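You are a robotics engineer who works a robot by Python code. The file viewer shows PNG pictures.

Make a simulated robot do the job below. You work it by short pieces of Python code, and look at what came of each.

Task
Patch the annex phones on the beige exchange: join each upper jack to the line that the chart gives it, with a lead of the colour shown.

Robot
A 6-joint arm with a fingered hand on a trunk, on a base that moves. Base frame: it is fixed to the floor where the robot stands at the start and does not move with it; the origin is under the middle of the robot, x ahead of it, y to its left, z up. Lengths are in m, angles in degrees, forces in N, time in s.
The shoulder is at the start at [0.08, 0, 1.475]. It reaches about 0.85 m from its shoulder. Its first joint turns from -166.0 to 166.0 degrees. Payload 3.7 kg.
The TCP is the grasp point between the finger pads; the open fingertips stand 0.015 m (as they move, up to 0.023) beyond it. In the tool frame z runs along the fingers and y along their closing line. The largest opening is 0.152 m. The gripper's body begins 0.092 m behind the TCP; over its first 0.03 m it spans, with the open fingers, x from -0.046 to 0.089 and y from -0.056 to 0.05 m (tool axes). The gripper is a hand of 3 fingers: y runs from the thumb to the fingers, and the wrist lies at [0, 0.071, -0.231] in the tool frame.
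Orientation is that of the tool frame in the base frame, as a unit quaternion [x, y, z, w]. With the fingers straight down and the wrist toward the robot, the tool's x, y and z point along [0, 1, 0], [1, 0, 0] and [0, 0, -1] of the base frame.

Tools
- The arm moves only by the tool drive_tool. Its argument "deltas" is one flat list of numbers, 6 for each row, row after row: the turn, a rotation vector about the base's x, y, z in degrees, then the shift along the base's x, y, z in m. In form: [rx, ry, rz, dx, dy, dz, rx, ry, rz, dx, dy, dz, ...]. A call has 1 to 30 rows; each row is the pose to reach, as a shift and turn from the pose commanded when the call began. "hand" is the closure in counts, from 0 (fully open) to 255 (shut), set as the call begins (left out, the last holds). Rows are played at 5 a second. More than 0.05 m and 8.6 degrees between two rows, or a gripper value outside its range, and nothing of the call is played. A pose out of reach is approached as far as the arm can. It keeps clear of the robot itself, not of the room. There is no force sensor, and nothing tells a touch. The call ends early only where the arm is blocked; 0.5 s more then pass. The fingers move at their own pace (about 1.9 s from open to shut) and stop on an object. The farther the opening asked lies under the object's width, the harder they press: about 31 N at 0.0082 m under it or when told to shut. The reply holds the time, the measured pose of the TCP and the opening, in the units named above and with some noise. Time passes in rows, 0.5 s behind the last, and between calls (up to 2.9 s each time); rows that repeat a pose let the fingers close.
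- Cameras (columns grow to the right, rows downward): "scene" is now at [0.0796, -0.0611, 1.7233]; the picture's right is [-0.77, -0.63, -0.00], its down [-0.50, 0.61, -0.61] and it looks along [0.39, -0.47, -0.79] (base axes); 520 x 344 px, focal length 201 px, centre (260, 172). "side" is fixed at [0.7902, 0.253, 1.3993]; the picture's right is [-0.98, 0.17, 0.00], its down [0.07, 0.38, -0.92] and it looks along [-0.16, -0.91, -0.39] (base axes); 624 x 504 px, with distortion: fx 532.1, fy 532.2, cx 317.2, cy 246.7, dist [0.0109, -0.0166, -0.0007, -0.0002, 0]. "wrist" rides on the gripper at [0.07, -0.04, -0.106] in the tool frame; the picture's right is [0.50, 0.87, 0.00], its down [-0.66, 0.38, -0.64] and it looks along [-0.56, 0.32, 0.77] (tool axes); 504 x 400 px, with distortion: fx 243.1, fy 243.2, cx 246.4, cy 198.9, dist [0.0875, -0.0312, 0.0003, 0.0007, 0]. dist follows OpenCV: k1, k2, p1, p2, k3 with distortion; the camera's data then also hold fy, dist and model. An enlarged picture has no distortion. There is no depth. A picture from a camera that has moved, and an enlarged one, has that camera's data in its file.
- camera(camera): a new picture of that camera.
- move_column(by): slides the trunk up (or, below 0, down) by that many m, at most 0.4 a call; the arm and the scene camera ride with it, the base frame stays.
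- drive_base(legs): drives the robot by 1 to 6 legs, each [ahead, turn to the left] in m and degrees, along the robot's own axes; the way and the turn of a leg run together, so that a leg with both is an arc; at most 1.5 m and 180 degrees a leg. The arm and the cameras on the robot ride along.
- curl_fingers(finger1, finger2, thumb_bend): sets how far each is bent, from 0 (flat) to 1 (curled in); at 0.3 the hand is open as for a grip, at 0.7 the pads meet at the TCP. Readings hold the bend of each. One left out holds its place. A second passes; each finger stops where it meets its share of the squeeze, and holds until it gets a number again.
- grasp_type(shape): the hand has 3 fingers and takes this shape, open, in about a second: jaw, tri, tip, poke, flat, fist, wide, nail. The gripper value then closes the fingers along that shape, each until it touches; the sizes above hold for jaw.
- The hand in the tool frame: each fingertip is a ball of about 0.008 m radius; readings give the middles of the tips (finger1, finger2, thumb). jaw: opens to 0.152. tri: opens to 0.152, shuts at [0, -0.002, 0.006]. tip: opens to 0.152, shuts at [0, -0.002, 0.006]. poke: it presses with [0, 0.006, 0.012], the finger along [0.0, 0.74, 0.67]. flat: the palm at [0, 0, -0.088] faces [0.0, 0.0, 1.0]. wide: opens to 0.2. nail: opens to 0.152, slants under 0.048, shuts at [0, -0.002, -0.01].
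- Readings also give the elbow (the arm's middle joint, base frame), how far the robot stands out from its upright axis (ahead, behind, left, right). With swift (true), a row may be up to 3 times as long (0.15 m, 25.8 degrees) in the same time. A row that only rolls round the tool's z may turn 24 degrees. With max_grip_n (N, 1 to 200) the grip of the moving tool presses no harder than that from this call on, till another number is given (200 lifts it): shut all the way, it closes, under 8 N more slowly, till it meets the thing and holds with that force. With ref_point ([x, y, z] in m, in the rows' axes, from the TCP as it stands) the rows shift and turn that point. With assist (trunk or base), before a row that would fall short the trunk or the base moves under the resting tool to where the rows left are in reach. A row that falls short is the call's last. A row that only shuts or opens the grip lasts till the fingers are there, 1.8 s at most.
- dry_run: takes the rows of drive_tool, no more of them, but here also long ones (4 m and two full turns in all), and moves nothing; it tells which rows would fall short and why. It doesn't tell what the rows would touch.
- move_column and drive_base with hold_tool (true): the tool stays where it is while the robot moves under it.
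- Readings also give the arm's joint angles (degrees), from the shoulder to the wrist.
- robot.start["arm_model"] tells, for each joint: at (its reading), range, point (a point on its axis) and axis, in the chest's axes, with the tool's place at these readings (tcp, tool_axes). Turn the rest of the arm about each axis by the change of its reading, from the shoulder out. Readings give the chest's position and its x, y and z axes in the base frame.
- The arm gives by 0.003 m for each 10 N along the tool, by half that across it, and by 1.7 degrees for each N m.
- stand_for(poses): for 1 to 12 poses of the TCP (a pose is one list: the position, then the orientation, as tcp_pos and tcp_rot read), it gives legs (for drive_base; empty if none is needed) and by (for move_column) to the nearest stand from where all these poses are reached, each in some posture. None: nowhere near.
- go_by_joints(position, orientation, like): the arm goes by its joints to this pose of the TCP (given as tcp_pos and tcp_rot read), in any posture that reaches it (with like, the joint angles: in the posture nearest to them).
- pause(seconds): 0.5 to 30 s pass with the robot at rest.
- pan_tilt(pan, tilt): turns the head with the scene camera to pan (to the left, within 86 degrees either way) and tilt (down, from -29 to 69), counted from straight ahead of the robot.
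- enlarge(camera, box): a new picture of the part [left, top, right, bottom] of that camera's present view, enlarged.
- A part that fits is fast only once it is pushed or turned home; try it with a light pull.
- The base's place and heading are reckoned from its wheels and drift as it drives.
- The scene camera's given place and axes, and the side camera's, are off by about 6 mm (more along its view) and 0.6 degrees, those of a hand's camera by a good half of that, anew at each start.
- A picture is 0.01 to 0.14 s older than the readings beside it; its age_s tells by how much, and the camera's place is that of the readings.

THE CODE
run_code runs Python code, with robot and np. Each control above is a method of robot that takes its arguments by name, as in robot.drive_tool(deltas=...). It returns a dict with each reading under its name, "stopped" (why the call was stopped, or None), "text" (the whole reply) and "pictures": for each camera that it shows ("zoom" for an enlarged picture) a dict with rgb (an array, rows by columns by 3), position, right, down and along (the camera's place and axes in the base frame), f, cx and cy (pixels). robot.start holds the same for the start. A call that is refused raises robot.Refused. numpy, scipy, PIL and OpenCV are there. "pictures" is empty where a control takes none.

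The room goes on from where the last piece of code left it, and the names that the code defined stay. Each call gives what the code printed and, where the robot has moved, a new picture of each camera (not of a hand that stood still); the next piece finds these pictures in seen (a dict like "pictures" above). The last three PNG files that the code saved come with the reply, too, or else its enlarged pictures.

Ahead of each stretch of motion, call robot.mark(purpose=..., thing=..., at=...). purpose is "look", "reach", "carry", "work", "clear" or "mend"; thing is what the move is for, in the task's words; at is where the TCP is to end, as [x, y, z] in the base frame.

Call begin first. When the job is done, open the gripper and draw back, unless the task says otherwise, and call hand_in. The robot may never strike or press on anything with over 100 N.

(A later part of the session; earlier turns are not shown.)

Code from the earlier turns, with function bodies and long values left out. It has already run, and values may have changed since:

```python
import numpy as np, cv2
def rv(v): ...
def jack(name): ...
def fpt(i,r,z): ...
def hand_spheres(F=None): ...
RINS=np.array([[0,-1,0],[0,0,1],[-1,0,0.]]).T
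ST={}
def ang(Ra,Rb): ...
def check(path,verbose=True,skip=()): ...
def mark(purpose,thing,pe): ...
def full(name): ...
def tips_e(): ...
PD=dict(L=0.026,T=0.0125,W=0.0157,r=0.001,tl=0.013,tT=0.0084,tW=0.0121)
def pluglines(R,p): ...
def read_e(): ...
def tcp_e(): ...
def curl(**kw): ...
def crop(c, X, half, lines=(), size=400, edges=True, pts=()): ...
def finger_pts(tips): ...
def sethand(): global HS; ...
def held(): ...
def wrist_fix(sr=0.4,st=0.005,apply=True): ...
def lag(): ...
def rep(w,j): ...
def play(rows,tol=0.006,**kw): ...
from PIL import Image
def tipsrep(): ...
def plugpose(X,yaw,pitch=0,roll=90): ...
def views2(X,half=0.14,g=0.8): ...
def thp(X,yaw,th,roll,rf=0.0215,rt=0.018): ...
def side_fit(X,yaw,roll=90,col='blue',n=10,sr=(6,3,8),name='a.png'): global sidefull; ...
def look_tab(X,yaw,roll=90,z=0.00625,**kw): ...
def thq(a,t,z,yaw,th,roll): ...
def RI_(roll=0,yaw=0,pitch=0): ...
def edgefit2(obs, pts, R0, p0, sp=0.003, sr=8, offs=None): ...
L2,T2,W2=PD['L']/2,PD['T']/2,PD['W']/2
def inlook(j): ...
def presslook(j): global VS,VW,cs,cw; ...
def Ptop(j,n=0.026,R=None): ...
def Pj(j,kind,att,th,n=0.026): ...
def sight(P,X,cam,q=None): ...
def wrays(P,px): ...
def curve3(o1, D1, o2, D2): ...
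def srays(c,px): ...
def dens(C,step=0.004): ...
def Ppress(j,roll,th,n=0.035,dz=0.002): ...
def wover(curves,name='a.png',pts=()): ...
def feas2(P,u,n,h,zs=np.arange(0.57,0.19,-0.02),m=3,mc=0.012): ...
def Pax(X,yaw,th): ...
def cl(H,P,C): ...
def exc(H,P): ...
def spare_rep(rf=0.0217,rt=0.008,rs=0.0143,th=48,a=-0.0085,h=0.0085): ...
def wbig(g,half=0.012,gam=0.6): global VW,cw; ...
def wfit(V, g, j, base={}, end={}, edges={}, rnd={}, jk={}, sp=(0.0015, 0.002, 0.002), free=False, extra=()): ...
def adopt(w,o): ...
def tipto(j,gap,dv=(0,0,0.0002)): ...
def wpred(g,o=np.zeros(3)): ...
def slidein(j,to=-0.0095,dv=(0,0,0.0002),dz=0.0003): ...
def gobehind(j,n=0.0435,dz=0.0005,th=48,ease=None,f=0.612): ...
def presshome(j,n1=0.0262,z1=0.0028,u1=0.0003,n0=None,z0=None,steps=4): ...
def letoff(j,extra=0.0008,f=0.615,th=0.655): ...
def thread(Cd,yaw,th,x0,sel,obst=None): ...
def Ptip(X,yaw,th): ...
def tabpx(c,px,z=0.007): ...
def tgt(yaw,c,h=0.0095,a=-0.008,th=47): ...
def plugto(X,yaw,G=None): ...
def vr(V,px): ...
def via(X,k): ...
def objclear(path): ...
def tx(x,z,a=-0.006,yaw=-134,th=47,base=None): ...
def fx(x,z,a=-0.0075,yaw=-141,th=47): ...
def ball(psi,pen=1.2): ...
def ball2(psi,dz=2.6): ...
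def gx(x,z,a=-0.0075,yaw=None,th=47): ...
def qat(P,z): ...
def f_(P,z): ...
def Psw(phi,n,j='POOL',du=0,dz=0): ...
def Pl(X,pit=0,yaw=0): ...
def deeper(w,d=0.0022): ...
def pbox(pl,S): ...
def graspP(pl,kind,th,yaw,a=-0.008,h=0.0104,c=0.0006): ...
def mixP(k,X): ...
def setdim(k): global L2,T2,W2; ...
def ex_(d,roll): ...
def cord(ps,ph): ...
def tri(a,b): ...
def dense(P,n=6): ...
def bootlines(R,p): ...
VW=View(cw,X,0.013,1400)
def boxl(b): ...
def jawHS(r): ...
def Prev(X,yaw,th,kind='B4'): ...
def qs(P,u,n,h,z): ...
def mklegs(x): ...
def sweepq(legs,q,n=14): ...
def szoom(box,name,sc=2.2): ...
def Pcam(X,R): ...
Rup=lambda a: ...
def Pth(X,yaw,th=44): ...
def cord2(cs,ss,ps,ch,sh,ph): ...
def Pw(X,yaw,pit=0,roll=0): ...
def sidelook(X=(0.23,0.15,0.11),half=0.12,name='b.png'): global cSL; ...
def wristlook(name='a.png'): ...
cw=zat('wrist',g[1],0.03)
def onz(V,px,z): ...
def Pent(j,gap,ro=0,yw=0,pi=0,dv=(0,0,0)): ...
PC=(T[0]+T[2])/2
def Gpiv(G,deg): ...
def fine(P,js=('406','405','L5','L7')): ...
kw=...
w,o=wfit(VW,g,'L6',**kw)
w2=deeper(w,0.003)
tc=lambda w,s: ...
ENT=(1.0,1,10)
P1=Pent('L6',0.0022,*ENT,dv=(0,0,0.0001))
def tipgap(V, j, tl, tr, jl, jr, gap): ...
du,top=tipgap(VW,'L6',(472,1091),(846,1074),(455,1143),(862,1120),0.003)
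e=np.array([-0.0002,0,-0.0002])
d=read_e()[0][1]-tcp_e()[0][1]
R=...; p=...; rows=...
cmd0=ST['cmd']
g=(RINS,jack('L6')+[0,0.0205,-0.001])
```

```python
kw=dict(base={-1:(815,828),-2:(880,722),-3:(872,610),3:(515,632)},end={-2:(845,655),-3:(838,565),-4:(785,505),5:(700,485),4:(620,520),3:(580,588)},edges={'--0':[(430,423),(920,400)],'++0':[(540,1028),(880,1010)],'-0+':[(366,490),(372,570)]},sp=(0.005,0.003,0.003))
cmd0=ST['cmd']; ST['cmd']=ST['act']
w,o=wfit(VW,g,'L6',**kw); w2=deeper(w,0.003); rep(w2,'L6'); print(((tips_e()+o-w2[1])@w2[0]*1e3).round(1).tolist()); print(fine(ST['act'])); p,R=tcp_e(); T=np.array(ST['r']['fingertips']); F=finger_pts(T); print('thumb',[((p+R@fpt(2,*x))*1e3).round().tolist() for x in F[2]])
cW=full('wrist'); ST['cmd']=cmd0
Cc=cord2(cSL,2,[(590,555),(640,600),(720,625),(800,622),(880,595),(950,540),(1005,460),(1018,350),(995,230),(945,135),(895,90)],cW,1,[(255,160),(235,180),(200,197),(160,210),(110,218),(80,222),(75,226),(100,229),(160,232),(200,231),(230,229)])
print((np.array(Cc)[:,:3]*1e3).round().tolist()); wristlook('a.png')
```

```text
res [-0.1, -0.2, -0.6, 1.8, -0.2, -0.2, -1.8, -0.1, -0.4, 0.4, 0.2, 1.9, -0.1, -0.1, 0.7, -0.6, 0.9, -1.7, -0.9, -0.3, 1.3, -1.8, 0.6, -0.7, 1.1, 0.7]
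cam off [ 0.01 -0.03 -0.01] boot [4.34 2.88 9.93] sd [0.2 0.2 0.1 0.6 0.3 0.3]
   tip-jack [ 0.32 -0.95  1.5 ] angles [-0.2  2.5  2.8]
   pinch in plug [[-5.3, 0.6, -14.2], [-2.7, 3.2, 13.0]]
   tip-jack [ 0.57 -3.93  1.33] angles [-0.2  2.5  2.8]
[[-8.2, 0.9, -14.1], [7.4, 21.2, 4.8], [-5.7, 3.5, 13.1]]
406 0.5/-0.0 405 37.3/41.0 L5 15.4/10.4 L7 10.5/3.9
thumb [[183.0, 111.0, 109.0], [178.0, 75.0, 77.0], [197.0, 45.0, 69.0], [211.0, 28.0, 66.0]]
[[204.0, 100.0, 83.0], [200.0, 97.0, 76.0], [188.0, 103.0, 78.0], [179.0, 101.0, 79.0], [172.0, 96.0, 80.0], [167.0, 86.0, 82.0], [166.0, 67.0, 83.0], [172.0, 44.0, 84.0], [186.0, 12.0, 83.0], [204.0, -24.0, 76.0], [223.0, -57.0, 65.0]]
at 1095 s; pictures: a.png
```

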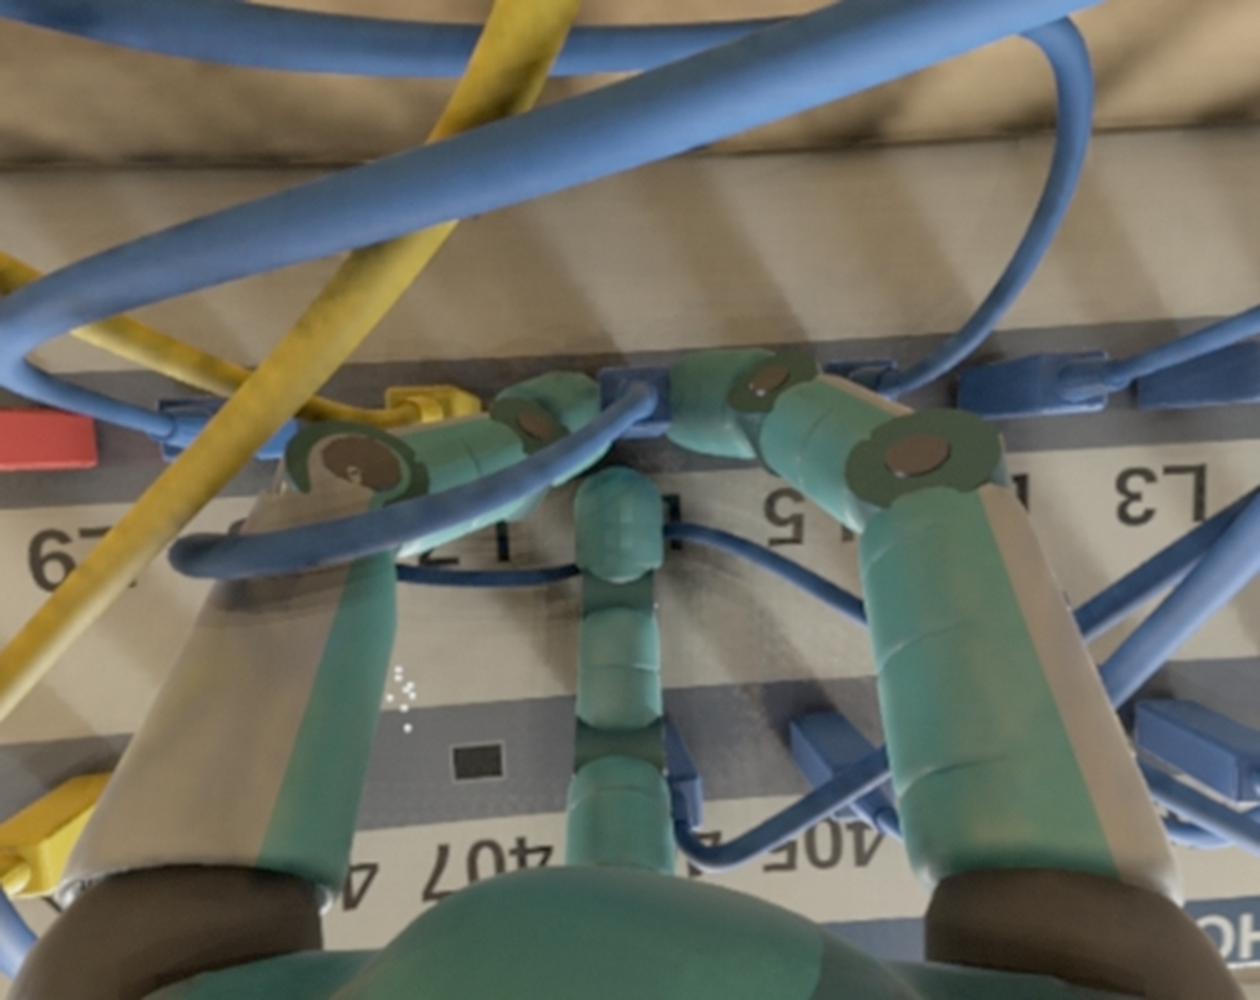

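```python
p,R=tcp_e(); c0=p+R@PC; rows=[]
for du,dn,dz,pi in ((0.0006,0.0003,-0.0006,0.3),(0.001,0.0012,-0.001,0.5),(0.001,0.0008,-0.0022,0),(0.001,-0.0002,-0.0036,-0.8),(0.001,-0.0008,-0.0044,-1.5)):
    Rs=rv([np.radians(-pi),0,0])@R; rows.append((c0+[du,-dn,dz]-Rs@PC,Rs))
print(fine(rows[1]),fine(rows[-1]))
if check(rows)[0]: play(rows,tol=0.012); lag()
cmd0=ST['cmd']; ST['cmd']=(cmd0[0]+[0,read_e()[0][1]-cmd0[0][1],0],cmd0[1]); g=(RINS,jack('L6')+[0,0.0205,-0.002]); wbig(g,half=0.018); ST['act']=ST['cmd']; ST['cmd']=cmd0
sidelook((0.22,0.05,0.06),0.06,'b.png')
```

```text
406 -1.2/-0.7 405 35.9/40.0 L5 12.3/7.8 L7 7.7/3.2 406 1.4/0.4 405 36.6/40.9 L5 13.3/7.6 L7 9.1/2.3
ok qmin [ -7.  18.  74. -37. -72. -31.] qmax [ -6.  19.  75. -36. -70. -29.] end [ -6.  19.  74. -36. -72. -31.] jump 1.1 {'table': 51, 'exch': 4, 'chart': 118, 'plugs': -3}
lag mm [-1.3  1.6  1.8] rot [-0.1  0.4 -0.3] tips [[0.018, 0.0099, 0.0073], [-0.0137, 0.0079, 0.0066], [0.0002, -0.011, 0.0067]]
at 1096 s; pictures: scene, wrist, side, a.png, b.png
```

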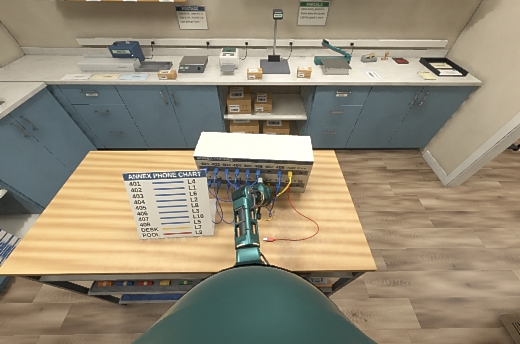

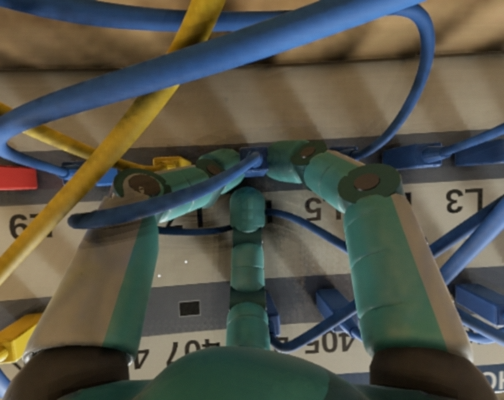

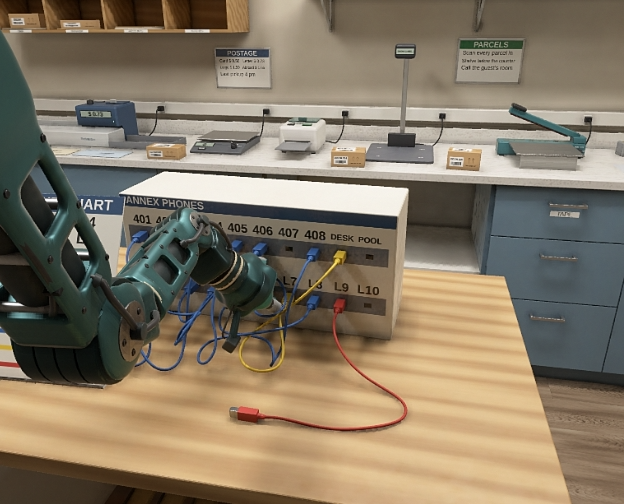

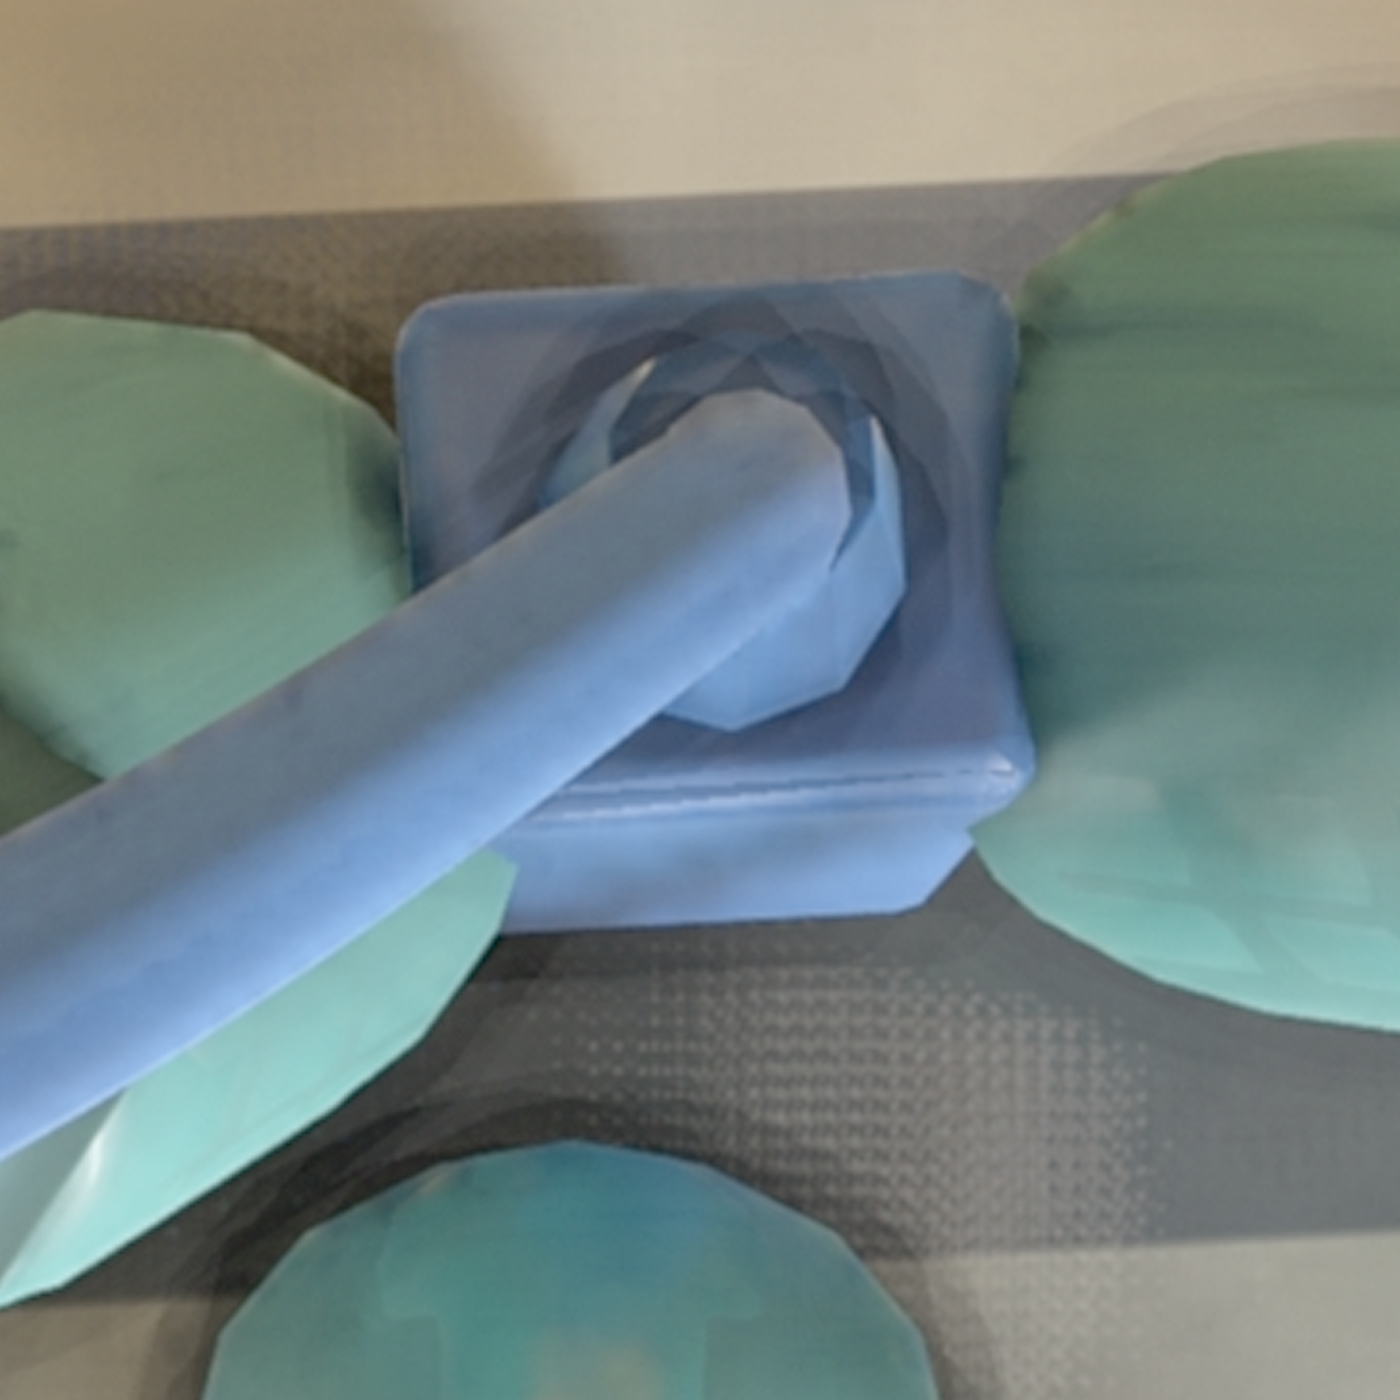

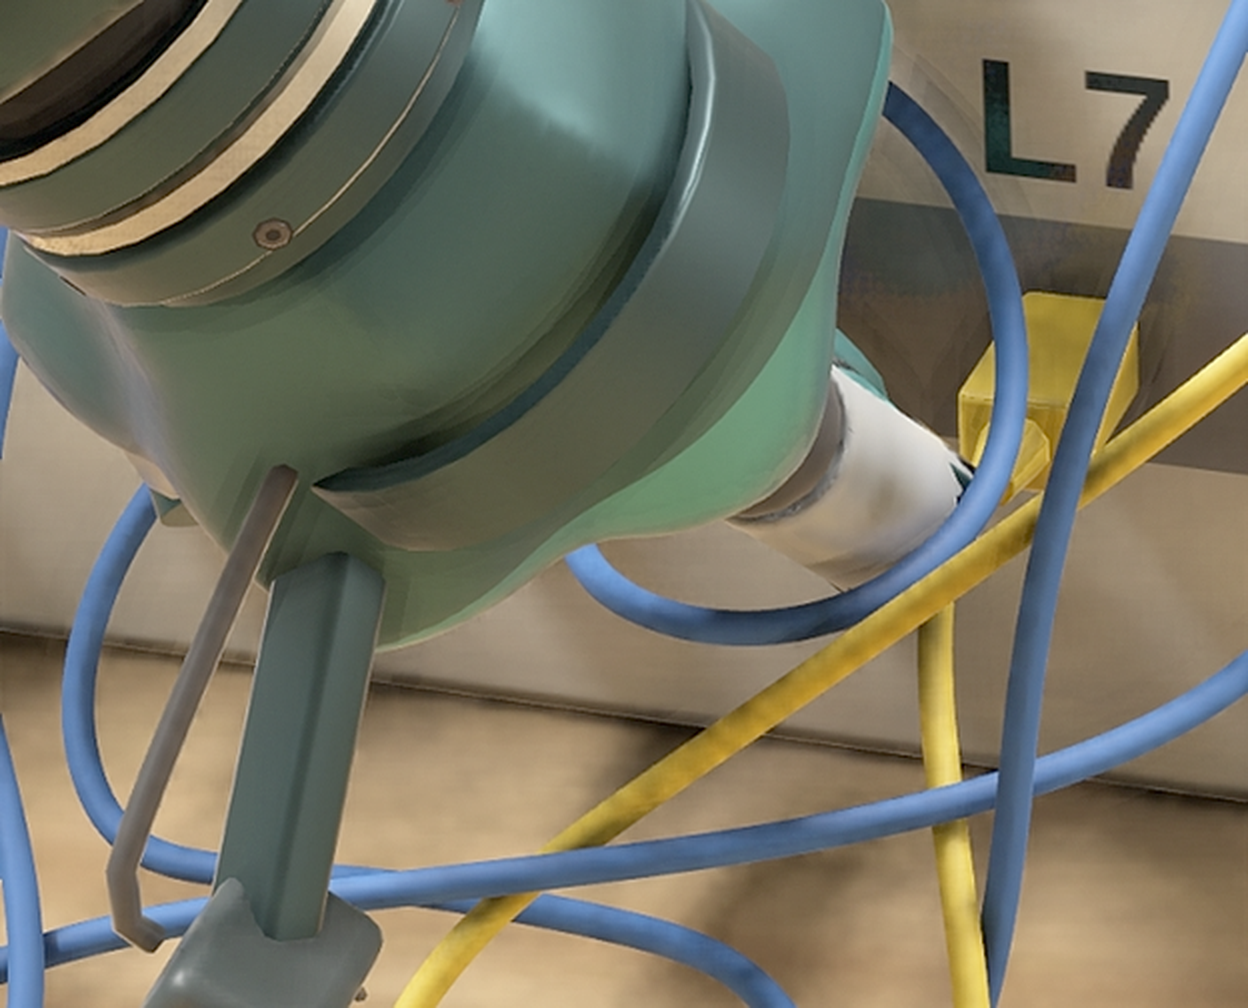

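```python
p,R=tcp_e(); play([(p+[-0.0008,0.0006,0.0022],R)],tol=0.012); lag()
curl(finger1=0.60); sethand(); lag(); print('tips',((tips_e()-jack('L6'))*1e3).round(1).tolist())
wrist_fix(sr=0.3,st=0.003); g=(RINS,jack('L6')+[0.002,0.0205,-0.002]); wbig(g,half=0.02)
```

```text
lag mm [-0.6  1.3 -0.1] rot [-0.2  0.3 -0.4] tips [[0.018, 0.0099, 0.0073], [-0.0137, 0.0079, 0.0066], [0.0002, -0.011, 0.0067]]
lag mm [ 0.1  0.  -0.7] rot [-0.1  0.2 -0.2] tips [[0.02, 0.0111, 0.0064], [-0.0133, 0.0078, 0.0064], [0.0007, -0.0138, 0.0055]]
tips [[15.3, 31.0, -1.9], [-4.7, 13.9, 18.8], [-16.0, 27.7, 0.2]]
face: n 3 inl 3 med 0.19 rot [-0.01  0.21 -0.19] shift mm [ 0.57 -0.3  -0.57]
at 1098 s; pictures: scene, wrist, side, a.png
```

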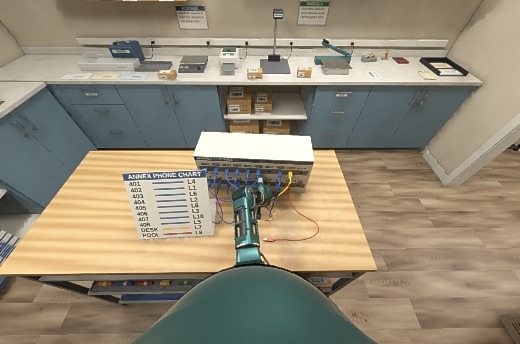

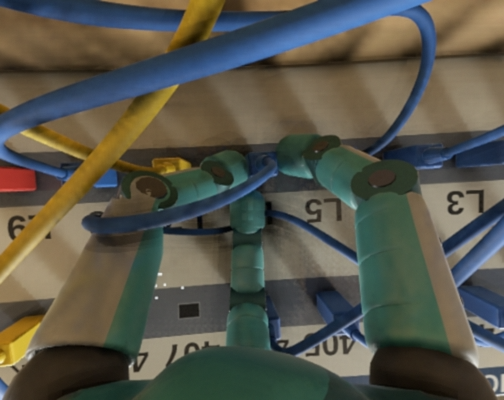

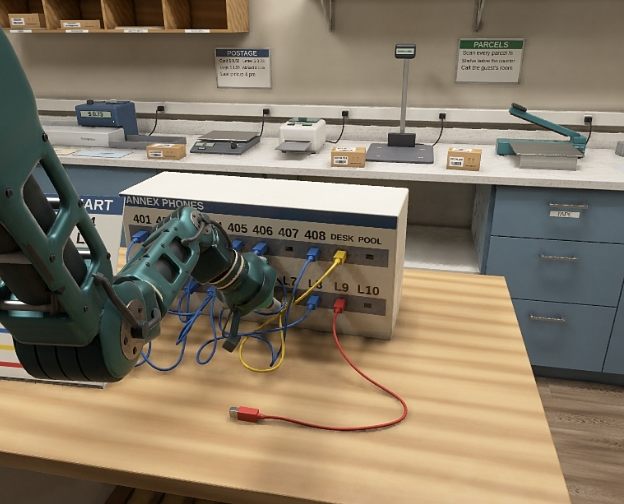

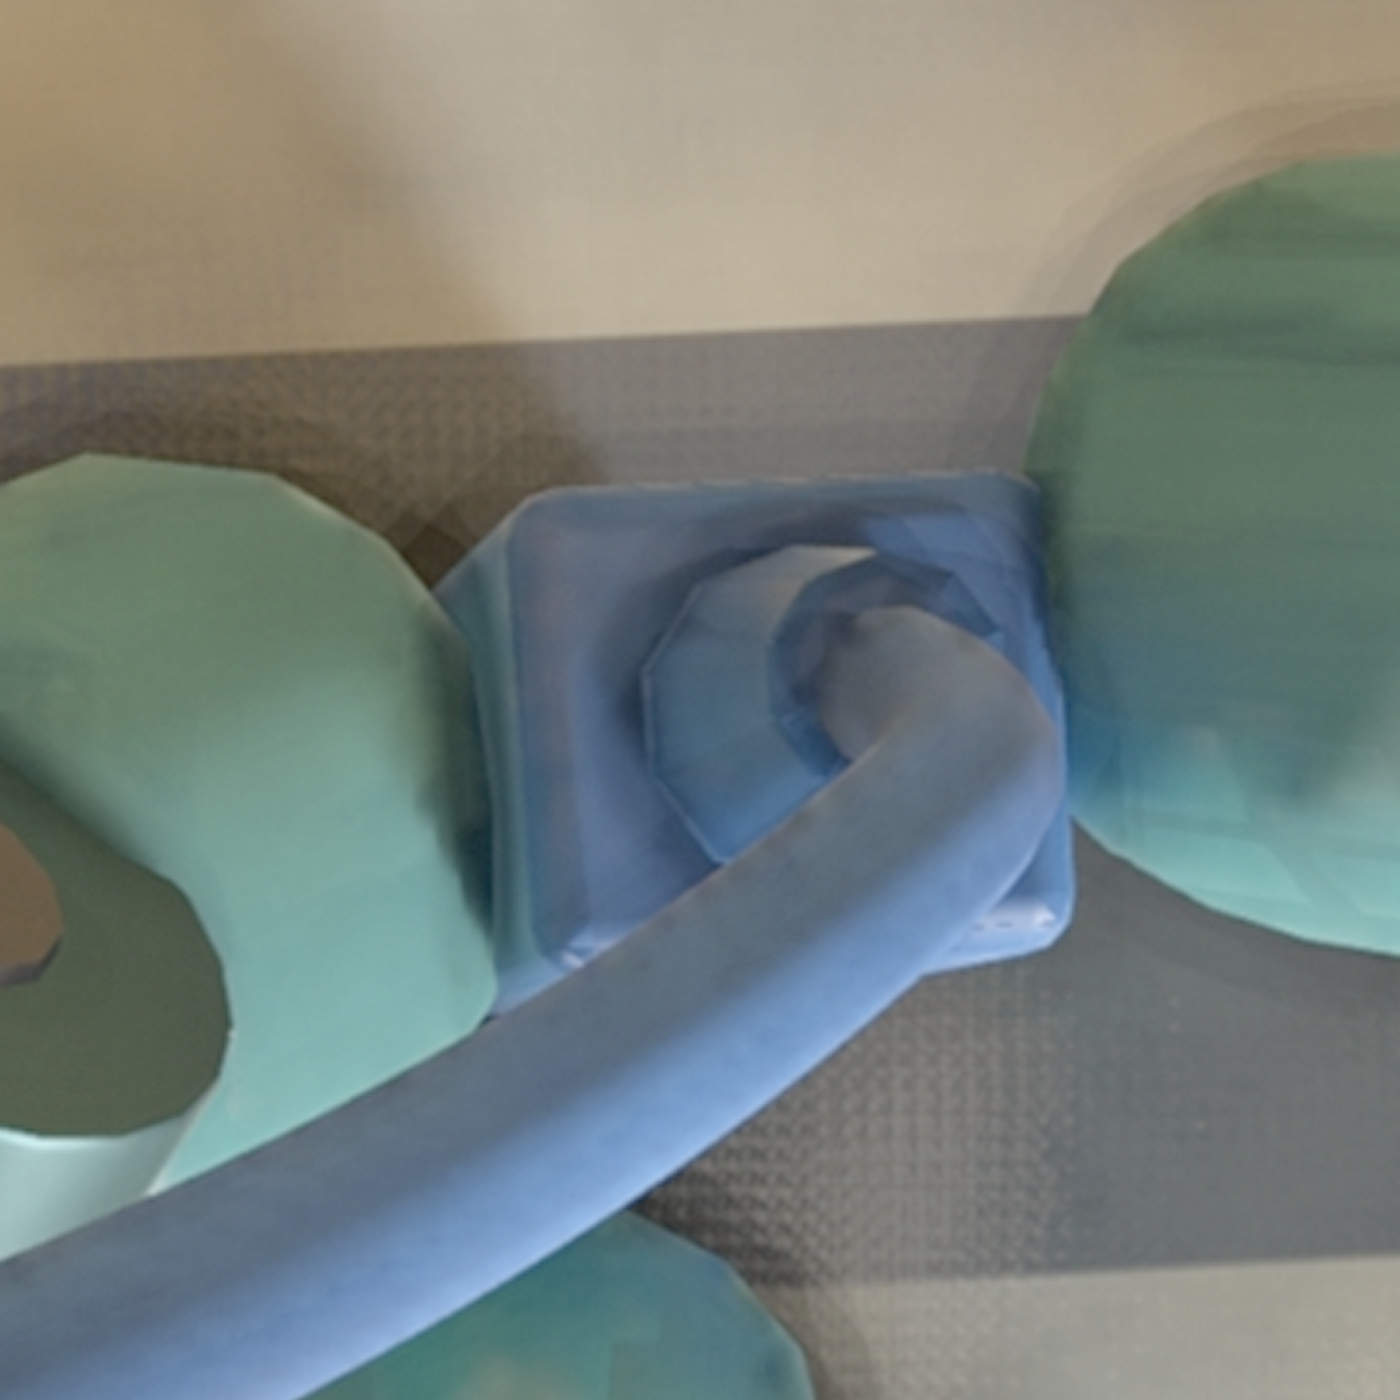

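```python
kw=dict(base={1:(720,862),2:(650,772),3:(645,668),4:(700,585),5:(790,548)},end={2:(775,722),3:(772,645),4:(812,582),5:(882,557),-4:(955,575),-3:(1000,638)},edges={'--0':[(560,488),(980,470)],'-0-':[(1068,760),(1074,880)],'0-+':[(440,585),(505,515)]},sp=(0.005,0.003,0.003))
o_=robot.enlarge(camera='wrist',box=[200,120,300,200]); print({k:o_[k] for k in o_ if k in('fingertips','bend','time_s')})
w,o=wfit(VW,g,'L6',**kw); w2=deeper(w,0.003); rep(w2,'L6'); p,R=tcp_e()
Tn=np.array([[0.0235,0.0135,0.006],[-0.0137,0.0079,0.0066],[0.0002,-0.0080,0.006]]); Te=Tn@R.T+p+o
print('in plug',((Te-w2[1])@w2[0]*1e3).round(1).tolist(),'world',((Te-jack('L6'))*1e3).round(1).tolist())
Image.fromarray(crop(cw,g[1],0.022,pluglines(*w2)+bootlines(*w2),size=1000,edges=False,pts=list(Te)+list(tips_e()))).save('b.png')
for du in (0.001,0.003):
    print(fine((p+[du,0.007,0],R)),'|',fine((p+[du,0.014,0],R)))
```

```text
{}
res [-1.8, -1.4, -0.0, 1.6, -0.3, 1.3, -0.1, -0.4, 2.0, -0.3, 0.4, 0.0, -0.0, 0.3, 0.1, 0.0, -0.1, -0.6, -0.7, 0.3, -0.1, -1.0, -0.3, -0.1, 0.1, 0.1, -0.8, 1.4]
cam off [-0.   -0.01 -0.02] boot [ 4.35  2.9  10.02] sd [0.3 0.3 0.2 0.6 0.3 0.3]
   tip-jack [ 0.08 -3.48 -0.27] angles [-0.2 -4.8  0.2]
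   pinch in plug [[-8.9, -2.1, -12.4], [-3.1, 0.0, 18.5]]
   tip-jack [ 0.37 -6.46 -0.47] angles [-0.2 -4.8  0.2]
in plug [[-13.7, -2.9, -15.6], [7.3, 18.9, 6.7], [-4.3, 2.9, 14.1]] world [[19.2, 32.2, -3.6], [-4.7, 13.2, 18.4], [-11.1, 25.3, 2.3]]
406 4.5/0.9 405 37.0/40.8 L5 16.3/6.9 L7 13.4/4.2 | 406 10.2/3.1 405 39.2/41.7 L5 19.9/10.0 L7 18.5/6.5
406 4.5/-0.1 405 35.1/38.9 L5 14.4/5.0 L7 14.9/5.5 | 406 10.2/2.3 405 37.4/39.8 L5 18.4/8.4 L7 19.8/8.3
at 1098 s; pictures: b.png
```

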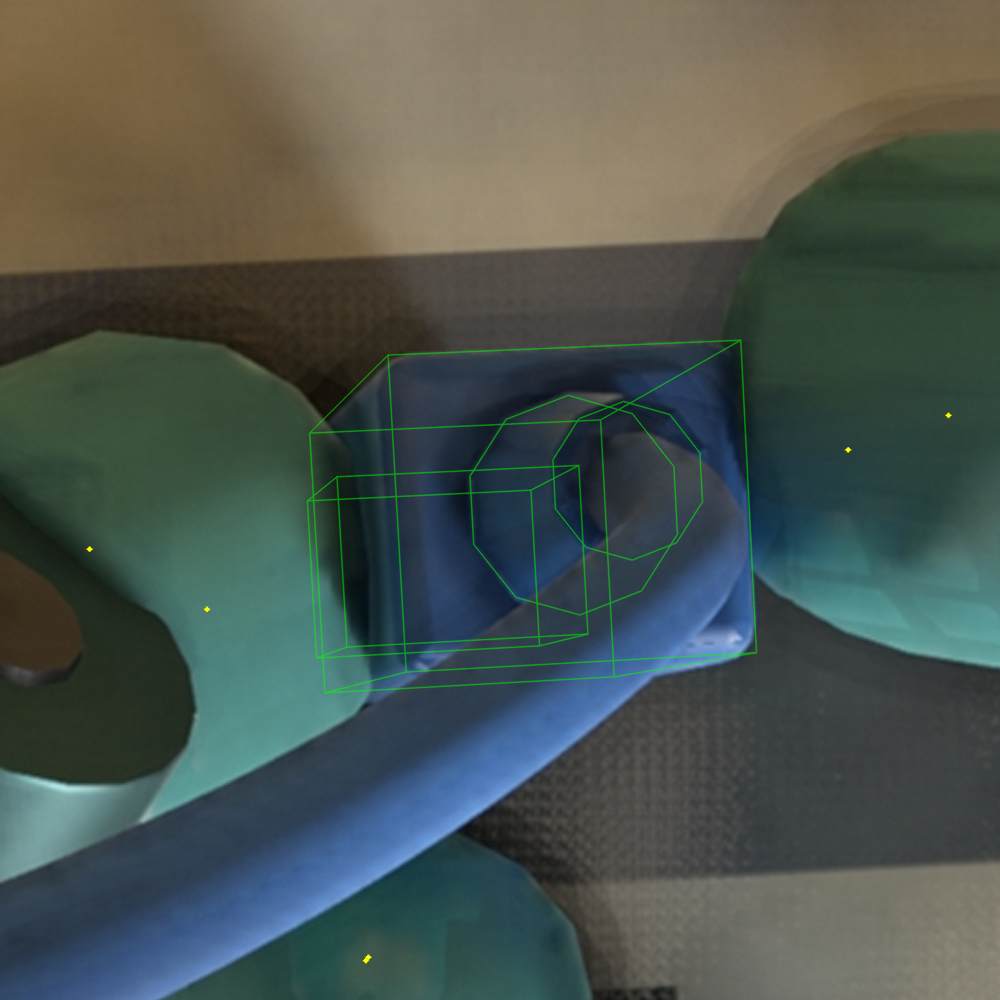

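```python
p,R=tcp_e(); HS=hand_spheres(finger_pts(Tn)); rows=[(p+np.array(d)*1e-3,R) for d in ((0.4,2.5,0),(0.7,5.5,-0.1),(1.1,8.5,-0.3),(1.6,11.5,-0.6),(2.1,14.3,-0.9),(2.3,16.6,-1.2))]
if check(rows)[0]:
    mark('work',ST['what']+': press home in L6',rows[-1][0]); play(rows,tol=0.012); lag(); sethand()
    wrist_fix(sr=0.3,st=0.003); print('tips',((tips_e()-jack('L6'))*1e3).round(1).tolist()); g=(RINS,jack('L6')+[0.002,0.0205,-0.001]); wbig(g,half=0.02)
    sidelook((0.22,0.05,0.06),0.06,'b.png')
```

```text
ok qmin [ -7.  16.  76. -36. -74. -31.] qmax [ -7.  18.  80. -36. -73. -31.] end [ -7.  16.  80. -36. -74. -31.] jump 0.8 {'table': 50, 'exch': 8, 'chart': 119, 'plugs': -1}
lag mm [1.5 0.9 0.9] rot [-0.2 -0.  -0.2] tips [[0.0209, 0.0119, 0.0065], [-0.0133, 0.0078, 0.0064], [-0.0001, -0.0061, 0.0045]]
face: n 8 inl 8 med 0.39 rot [-0.16  0.02 -0.14] shift mm [0.49 0.7  0.41]
tips [[19.0, 48.0, -3.3], [-2.1, 30.9, 17.9], [-7.3, 43.1, 3.9]]
at 1100 s; pictures: scene, wrist, side, a.png, b.png
```

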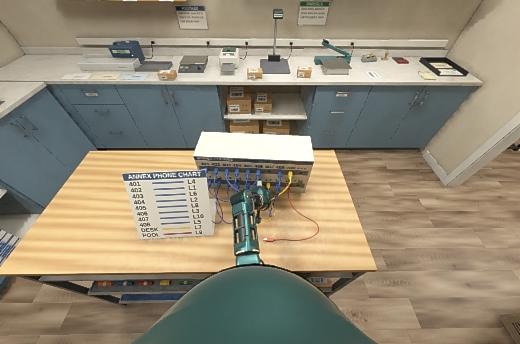

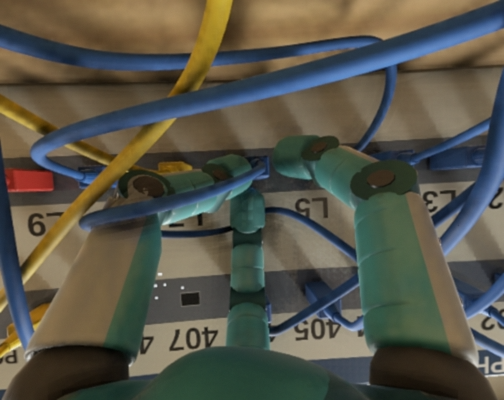

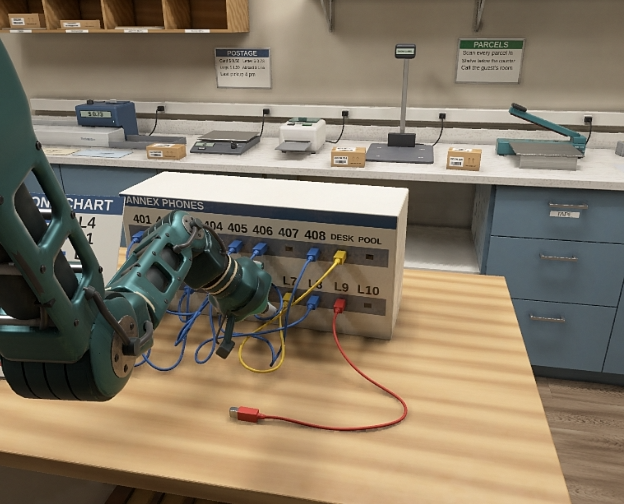

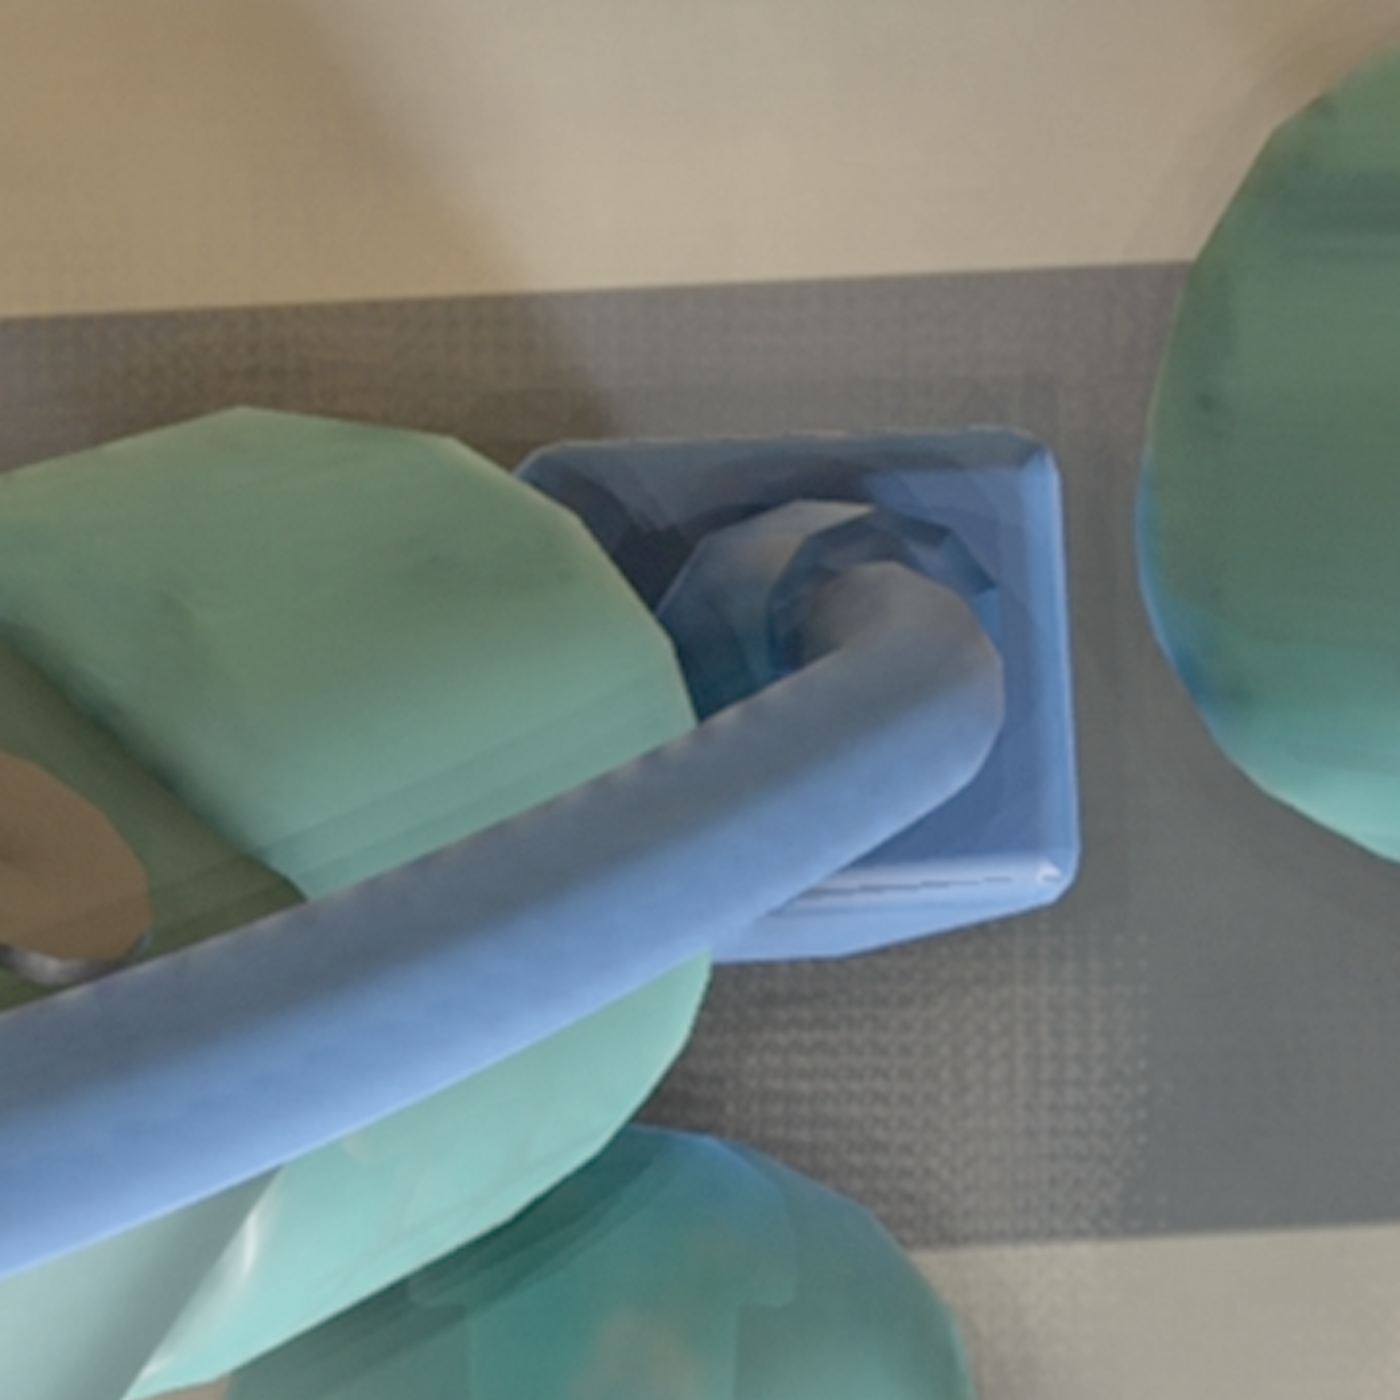

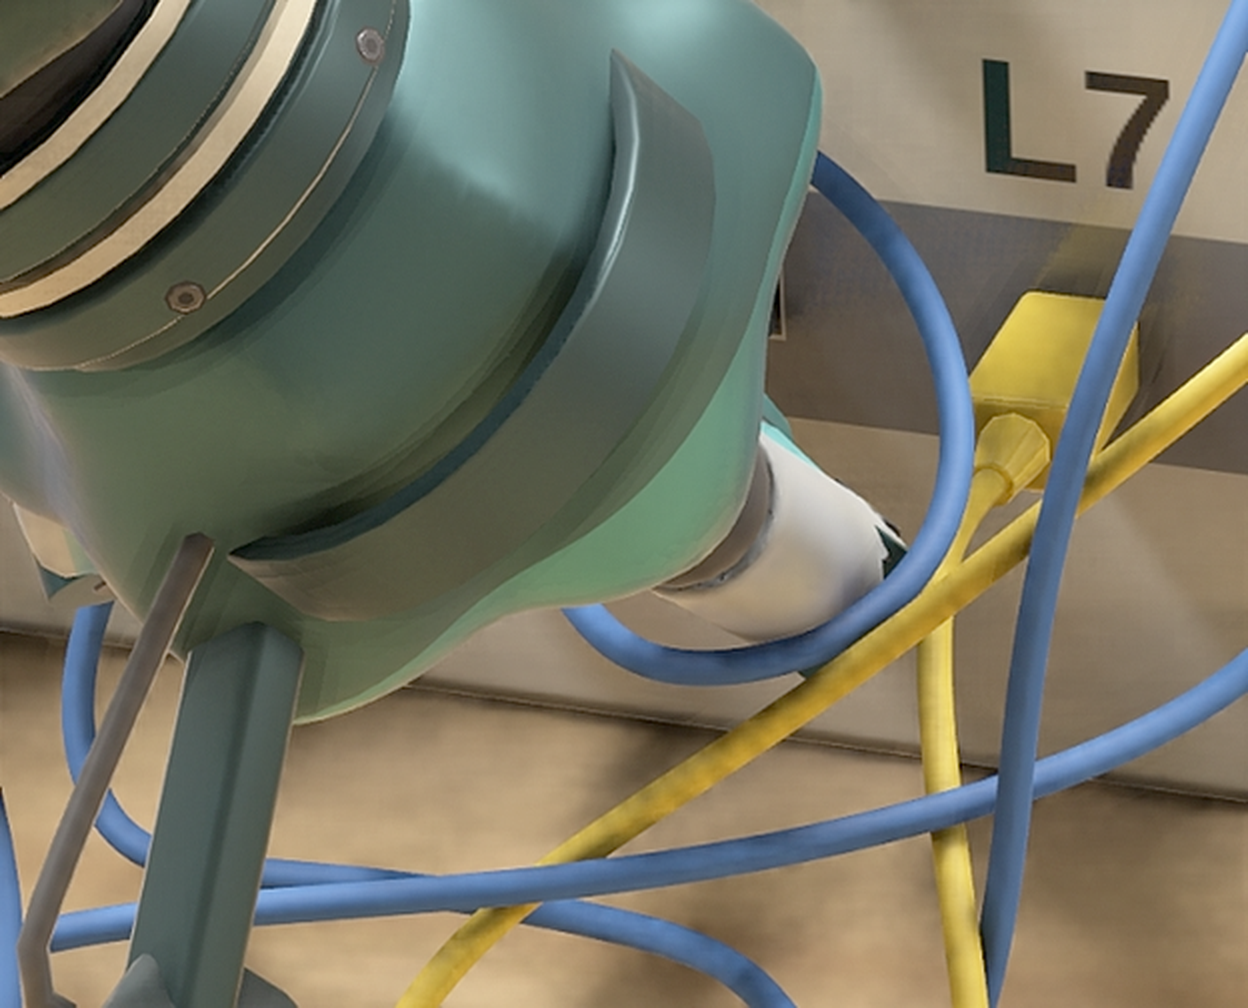

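```python
kw=dict(base={4:(700,540),5:(790,500)},end={3:(768,598),4:(808,537),5:(877,512),-4:(948,528),-3:(995,590)},edges={'--0':[(560,443),(1000,428)],'-0-':[(1058,480),(1078,840)],'0+-':[(1040,905),(870,950)],'++0':[(730,962),(830,958)]},sp=(0.005,0.003,0.003))
w,o=wfit(VW,g,'L6',**kw); w2=deeper(w,0.003); rep(w2,'L6'); p,R=tcp_e()
TP=np.array([[0.0089,0.0049,0.0055],[0,-0.0096,0.007]]); Te=TP@R.T+p; print('closed tips',((Te-jack('L6'))*1e3).round(1).tolist(),'boot',((w2[1]+w2[0]@[-L2-0.009,0,0]-jack('L6'))*1e3).round(1))
a=Te.mean(0)-jack('L6'); e=np.array([0.0008-a[0],0,-0.0002-a[2]]); print(e*1e3)
if np.abs(e).max()<0.004:
    play([(p+e,R)]); curl(finger1=0.74,thumb_bend=0.70); sethand(); lag()
    wrist_fix(sr=0.3,st=0.003); print('tips',((tips_e()-jack('L6'))*1e3).round(1).tolist()); wbig(g,half=0.02)
```

```text
res [-0.5, -0.1, 1.8, 1.1, 0.2, 0.1, 0.1, -0.6, -0.1, -1.0, -0.1, 0.5, -0.3, -0.6, 0.4, -0.7, -0.6, -0.5, 1.2, 0.3, -0.1, -0.8]
cam off [-0.   -0.03 -0.01] boot [4.37 2.89 9.91] sd [0.2 0.3 0.1 0.7 0.3 0.3]
   tip-jack [-0.63 -1.18  0.53] angles [-0.2 -6.2  1.7]
   pinch in plug [[-24.7, -2.3, -14.2], [-16.8, 4.6, 11.4]]
   tip-jack [-0.42 -4.16  0.37] angles [-0.2 -6.2  1.7]
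closed tips [[6.8, 44.2, 2.2], [-10.1, 42.1, 0.8]] boot [ 4.9 44.5 -1.1]
[ 2.4358  0.     -1.6891]
lag mm [ 0.4 -1.9 -1.1] rot [0.  0.1 0.1] tips [[-0.0046, -0.0031, -0.0041], [-0.0133, 0.0078, 0.0064], [0.0001, -0.0136, 0.0051]]
face: n 7 inl 7 med 0.69 rot [-0.04  0.01  0.01] shift mm [-0.12 -0.89 -0.84]
tips [[-5.3, 46.0, 10.9], [0.2, 30.0, 15.4], [-11.2, 43.8, -2.4]]
at 1102 s; pictures: scene, wrist, side, a.png
```

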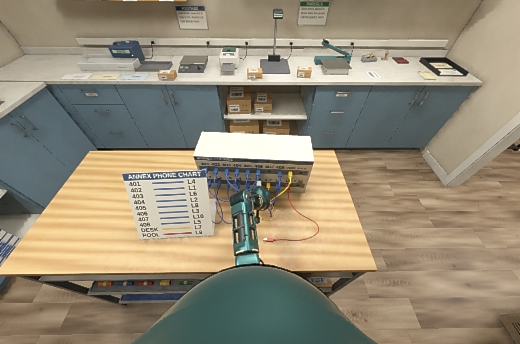

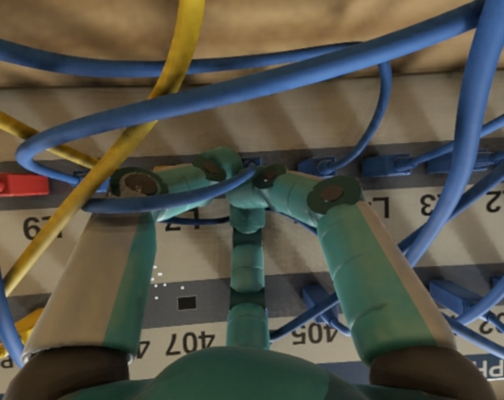

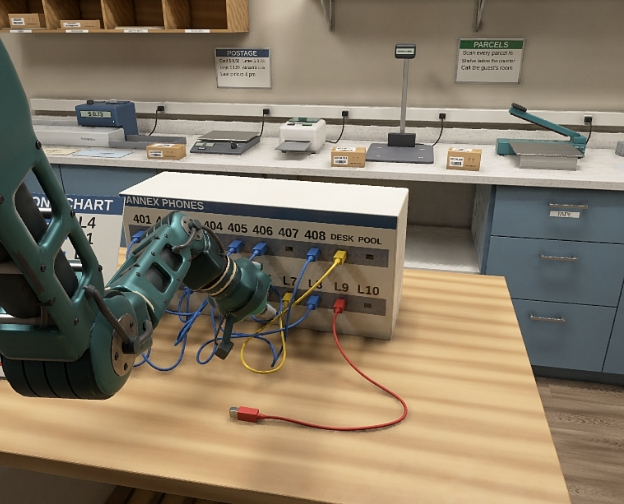

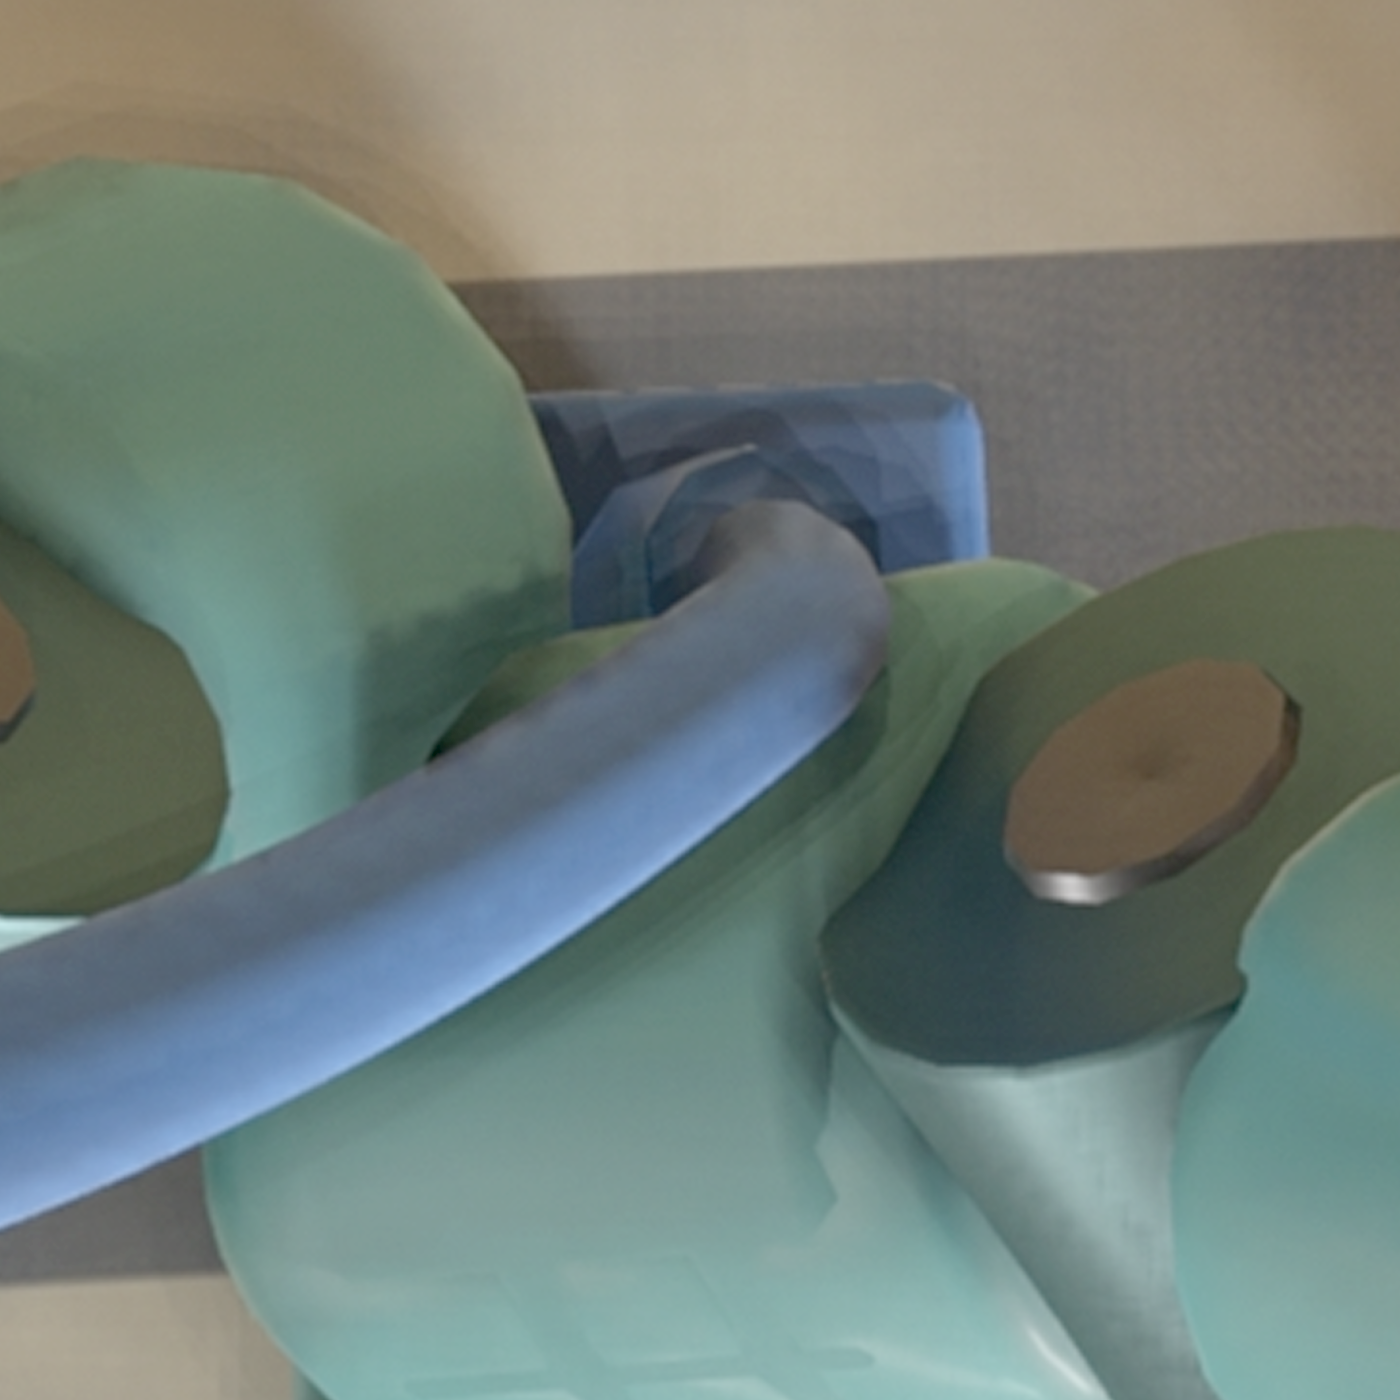

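```python
curl(finger1=0.682,thumb_bend=0.695); sethand(); lag()
wrist_fix(sr=0.3,st=0.003); print('tips',((tips_e()-jack('L6'))*1e3).round(1).tolist()); wbig(g,half=0.02)
p,R=tcp_e(); Image.fromarray(crop(cw,g[1],0.022,pluglines(RINS,jack('L6')+[0,0.0215,0])[:12],size=800,edges=False,pts=list(tips_e()))).save('b.png')
```

```text
lag mm [ 0.1  0.3 -0.9] rot [0.1 0.1 0.1] tips [[0.0253, 0.0154, 0.011], [-0.0133, 0.0078, 0.0064], [-0.0001, -0.0115, 0.0054]]
face: n 5 inl 5 med 0.67 rot [-0.26 -0.08 -0.08] shift mm [ 0.93 -0.87 -1.83]
tips [[27.7, 43.9, -10.9], [0.9, 29.2, 14.3], [-8.8, 42.0, -2.8]]
at 1103 s; pictures: scene, wrist, side, a.png, b.png
```

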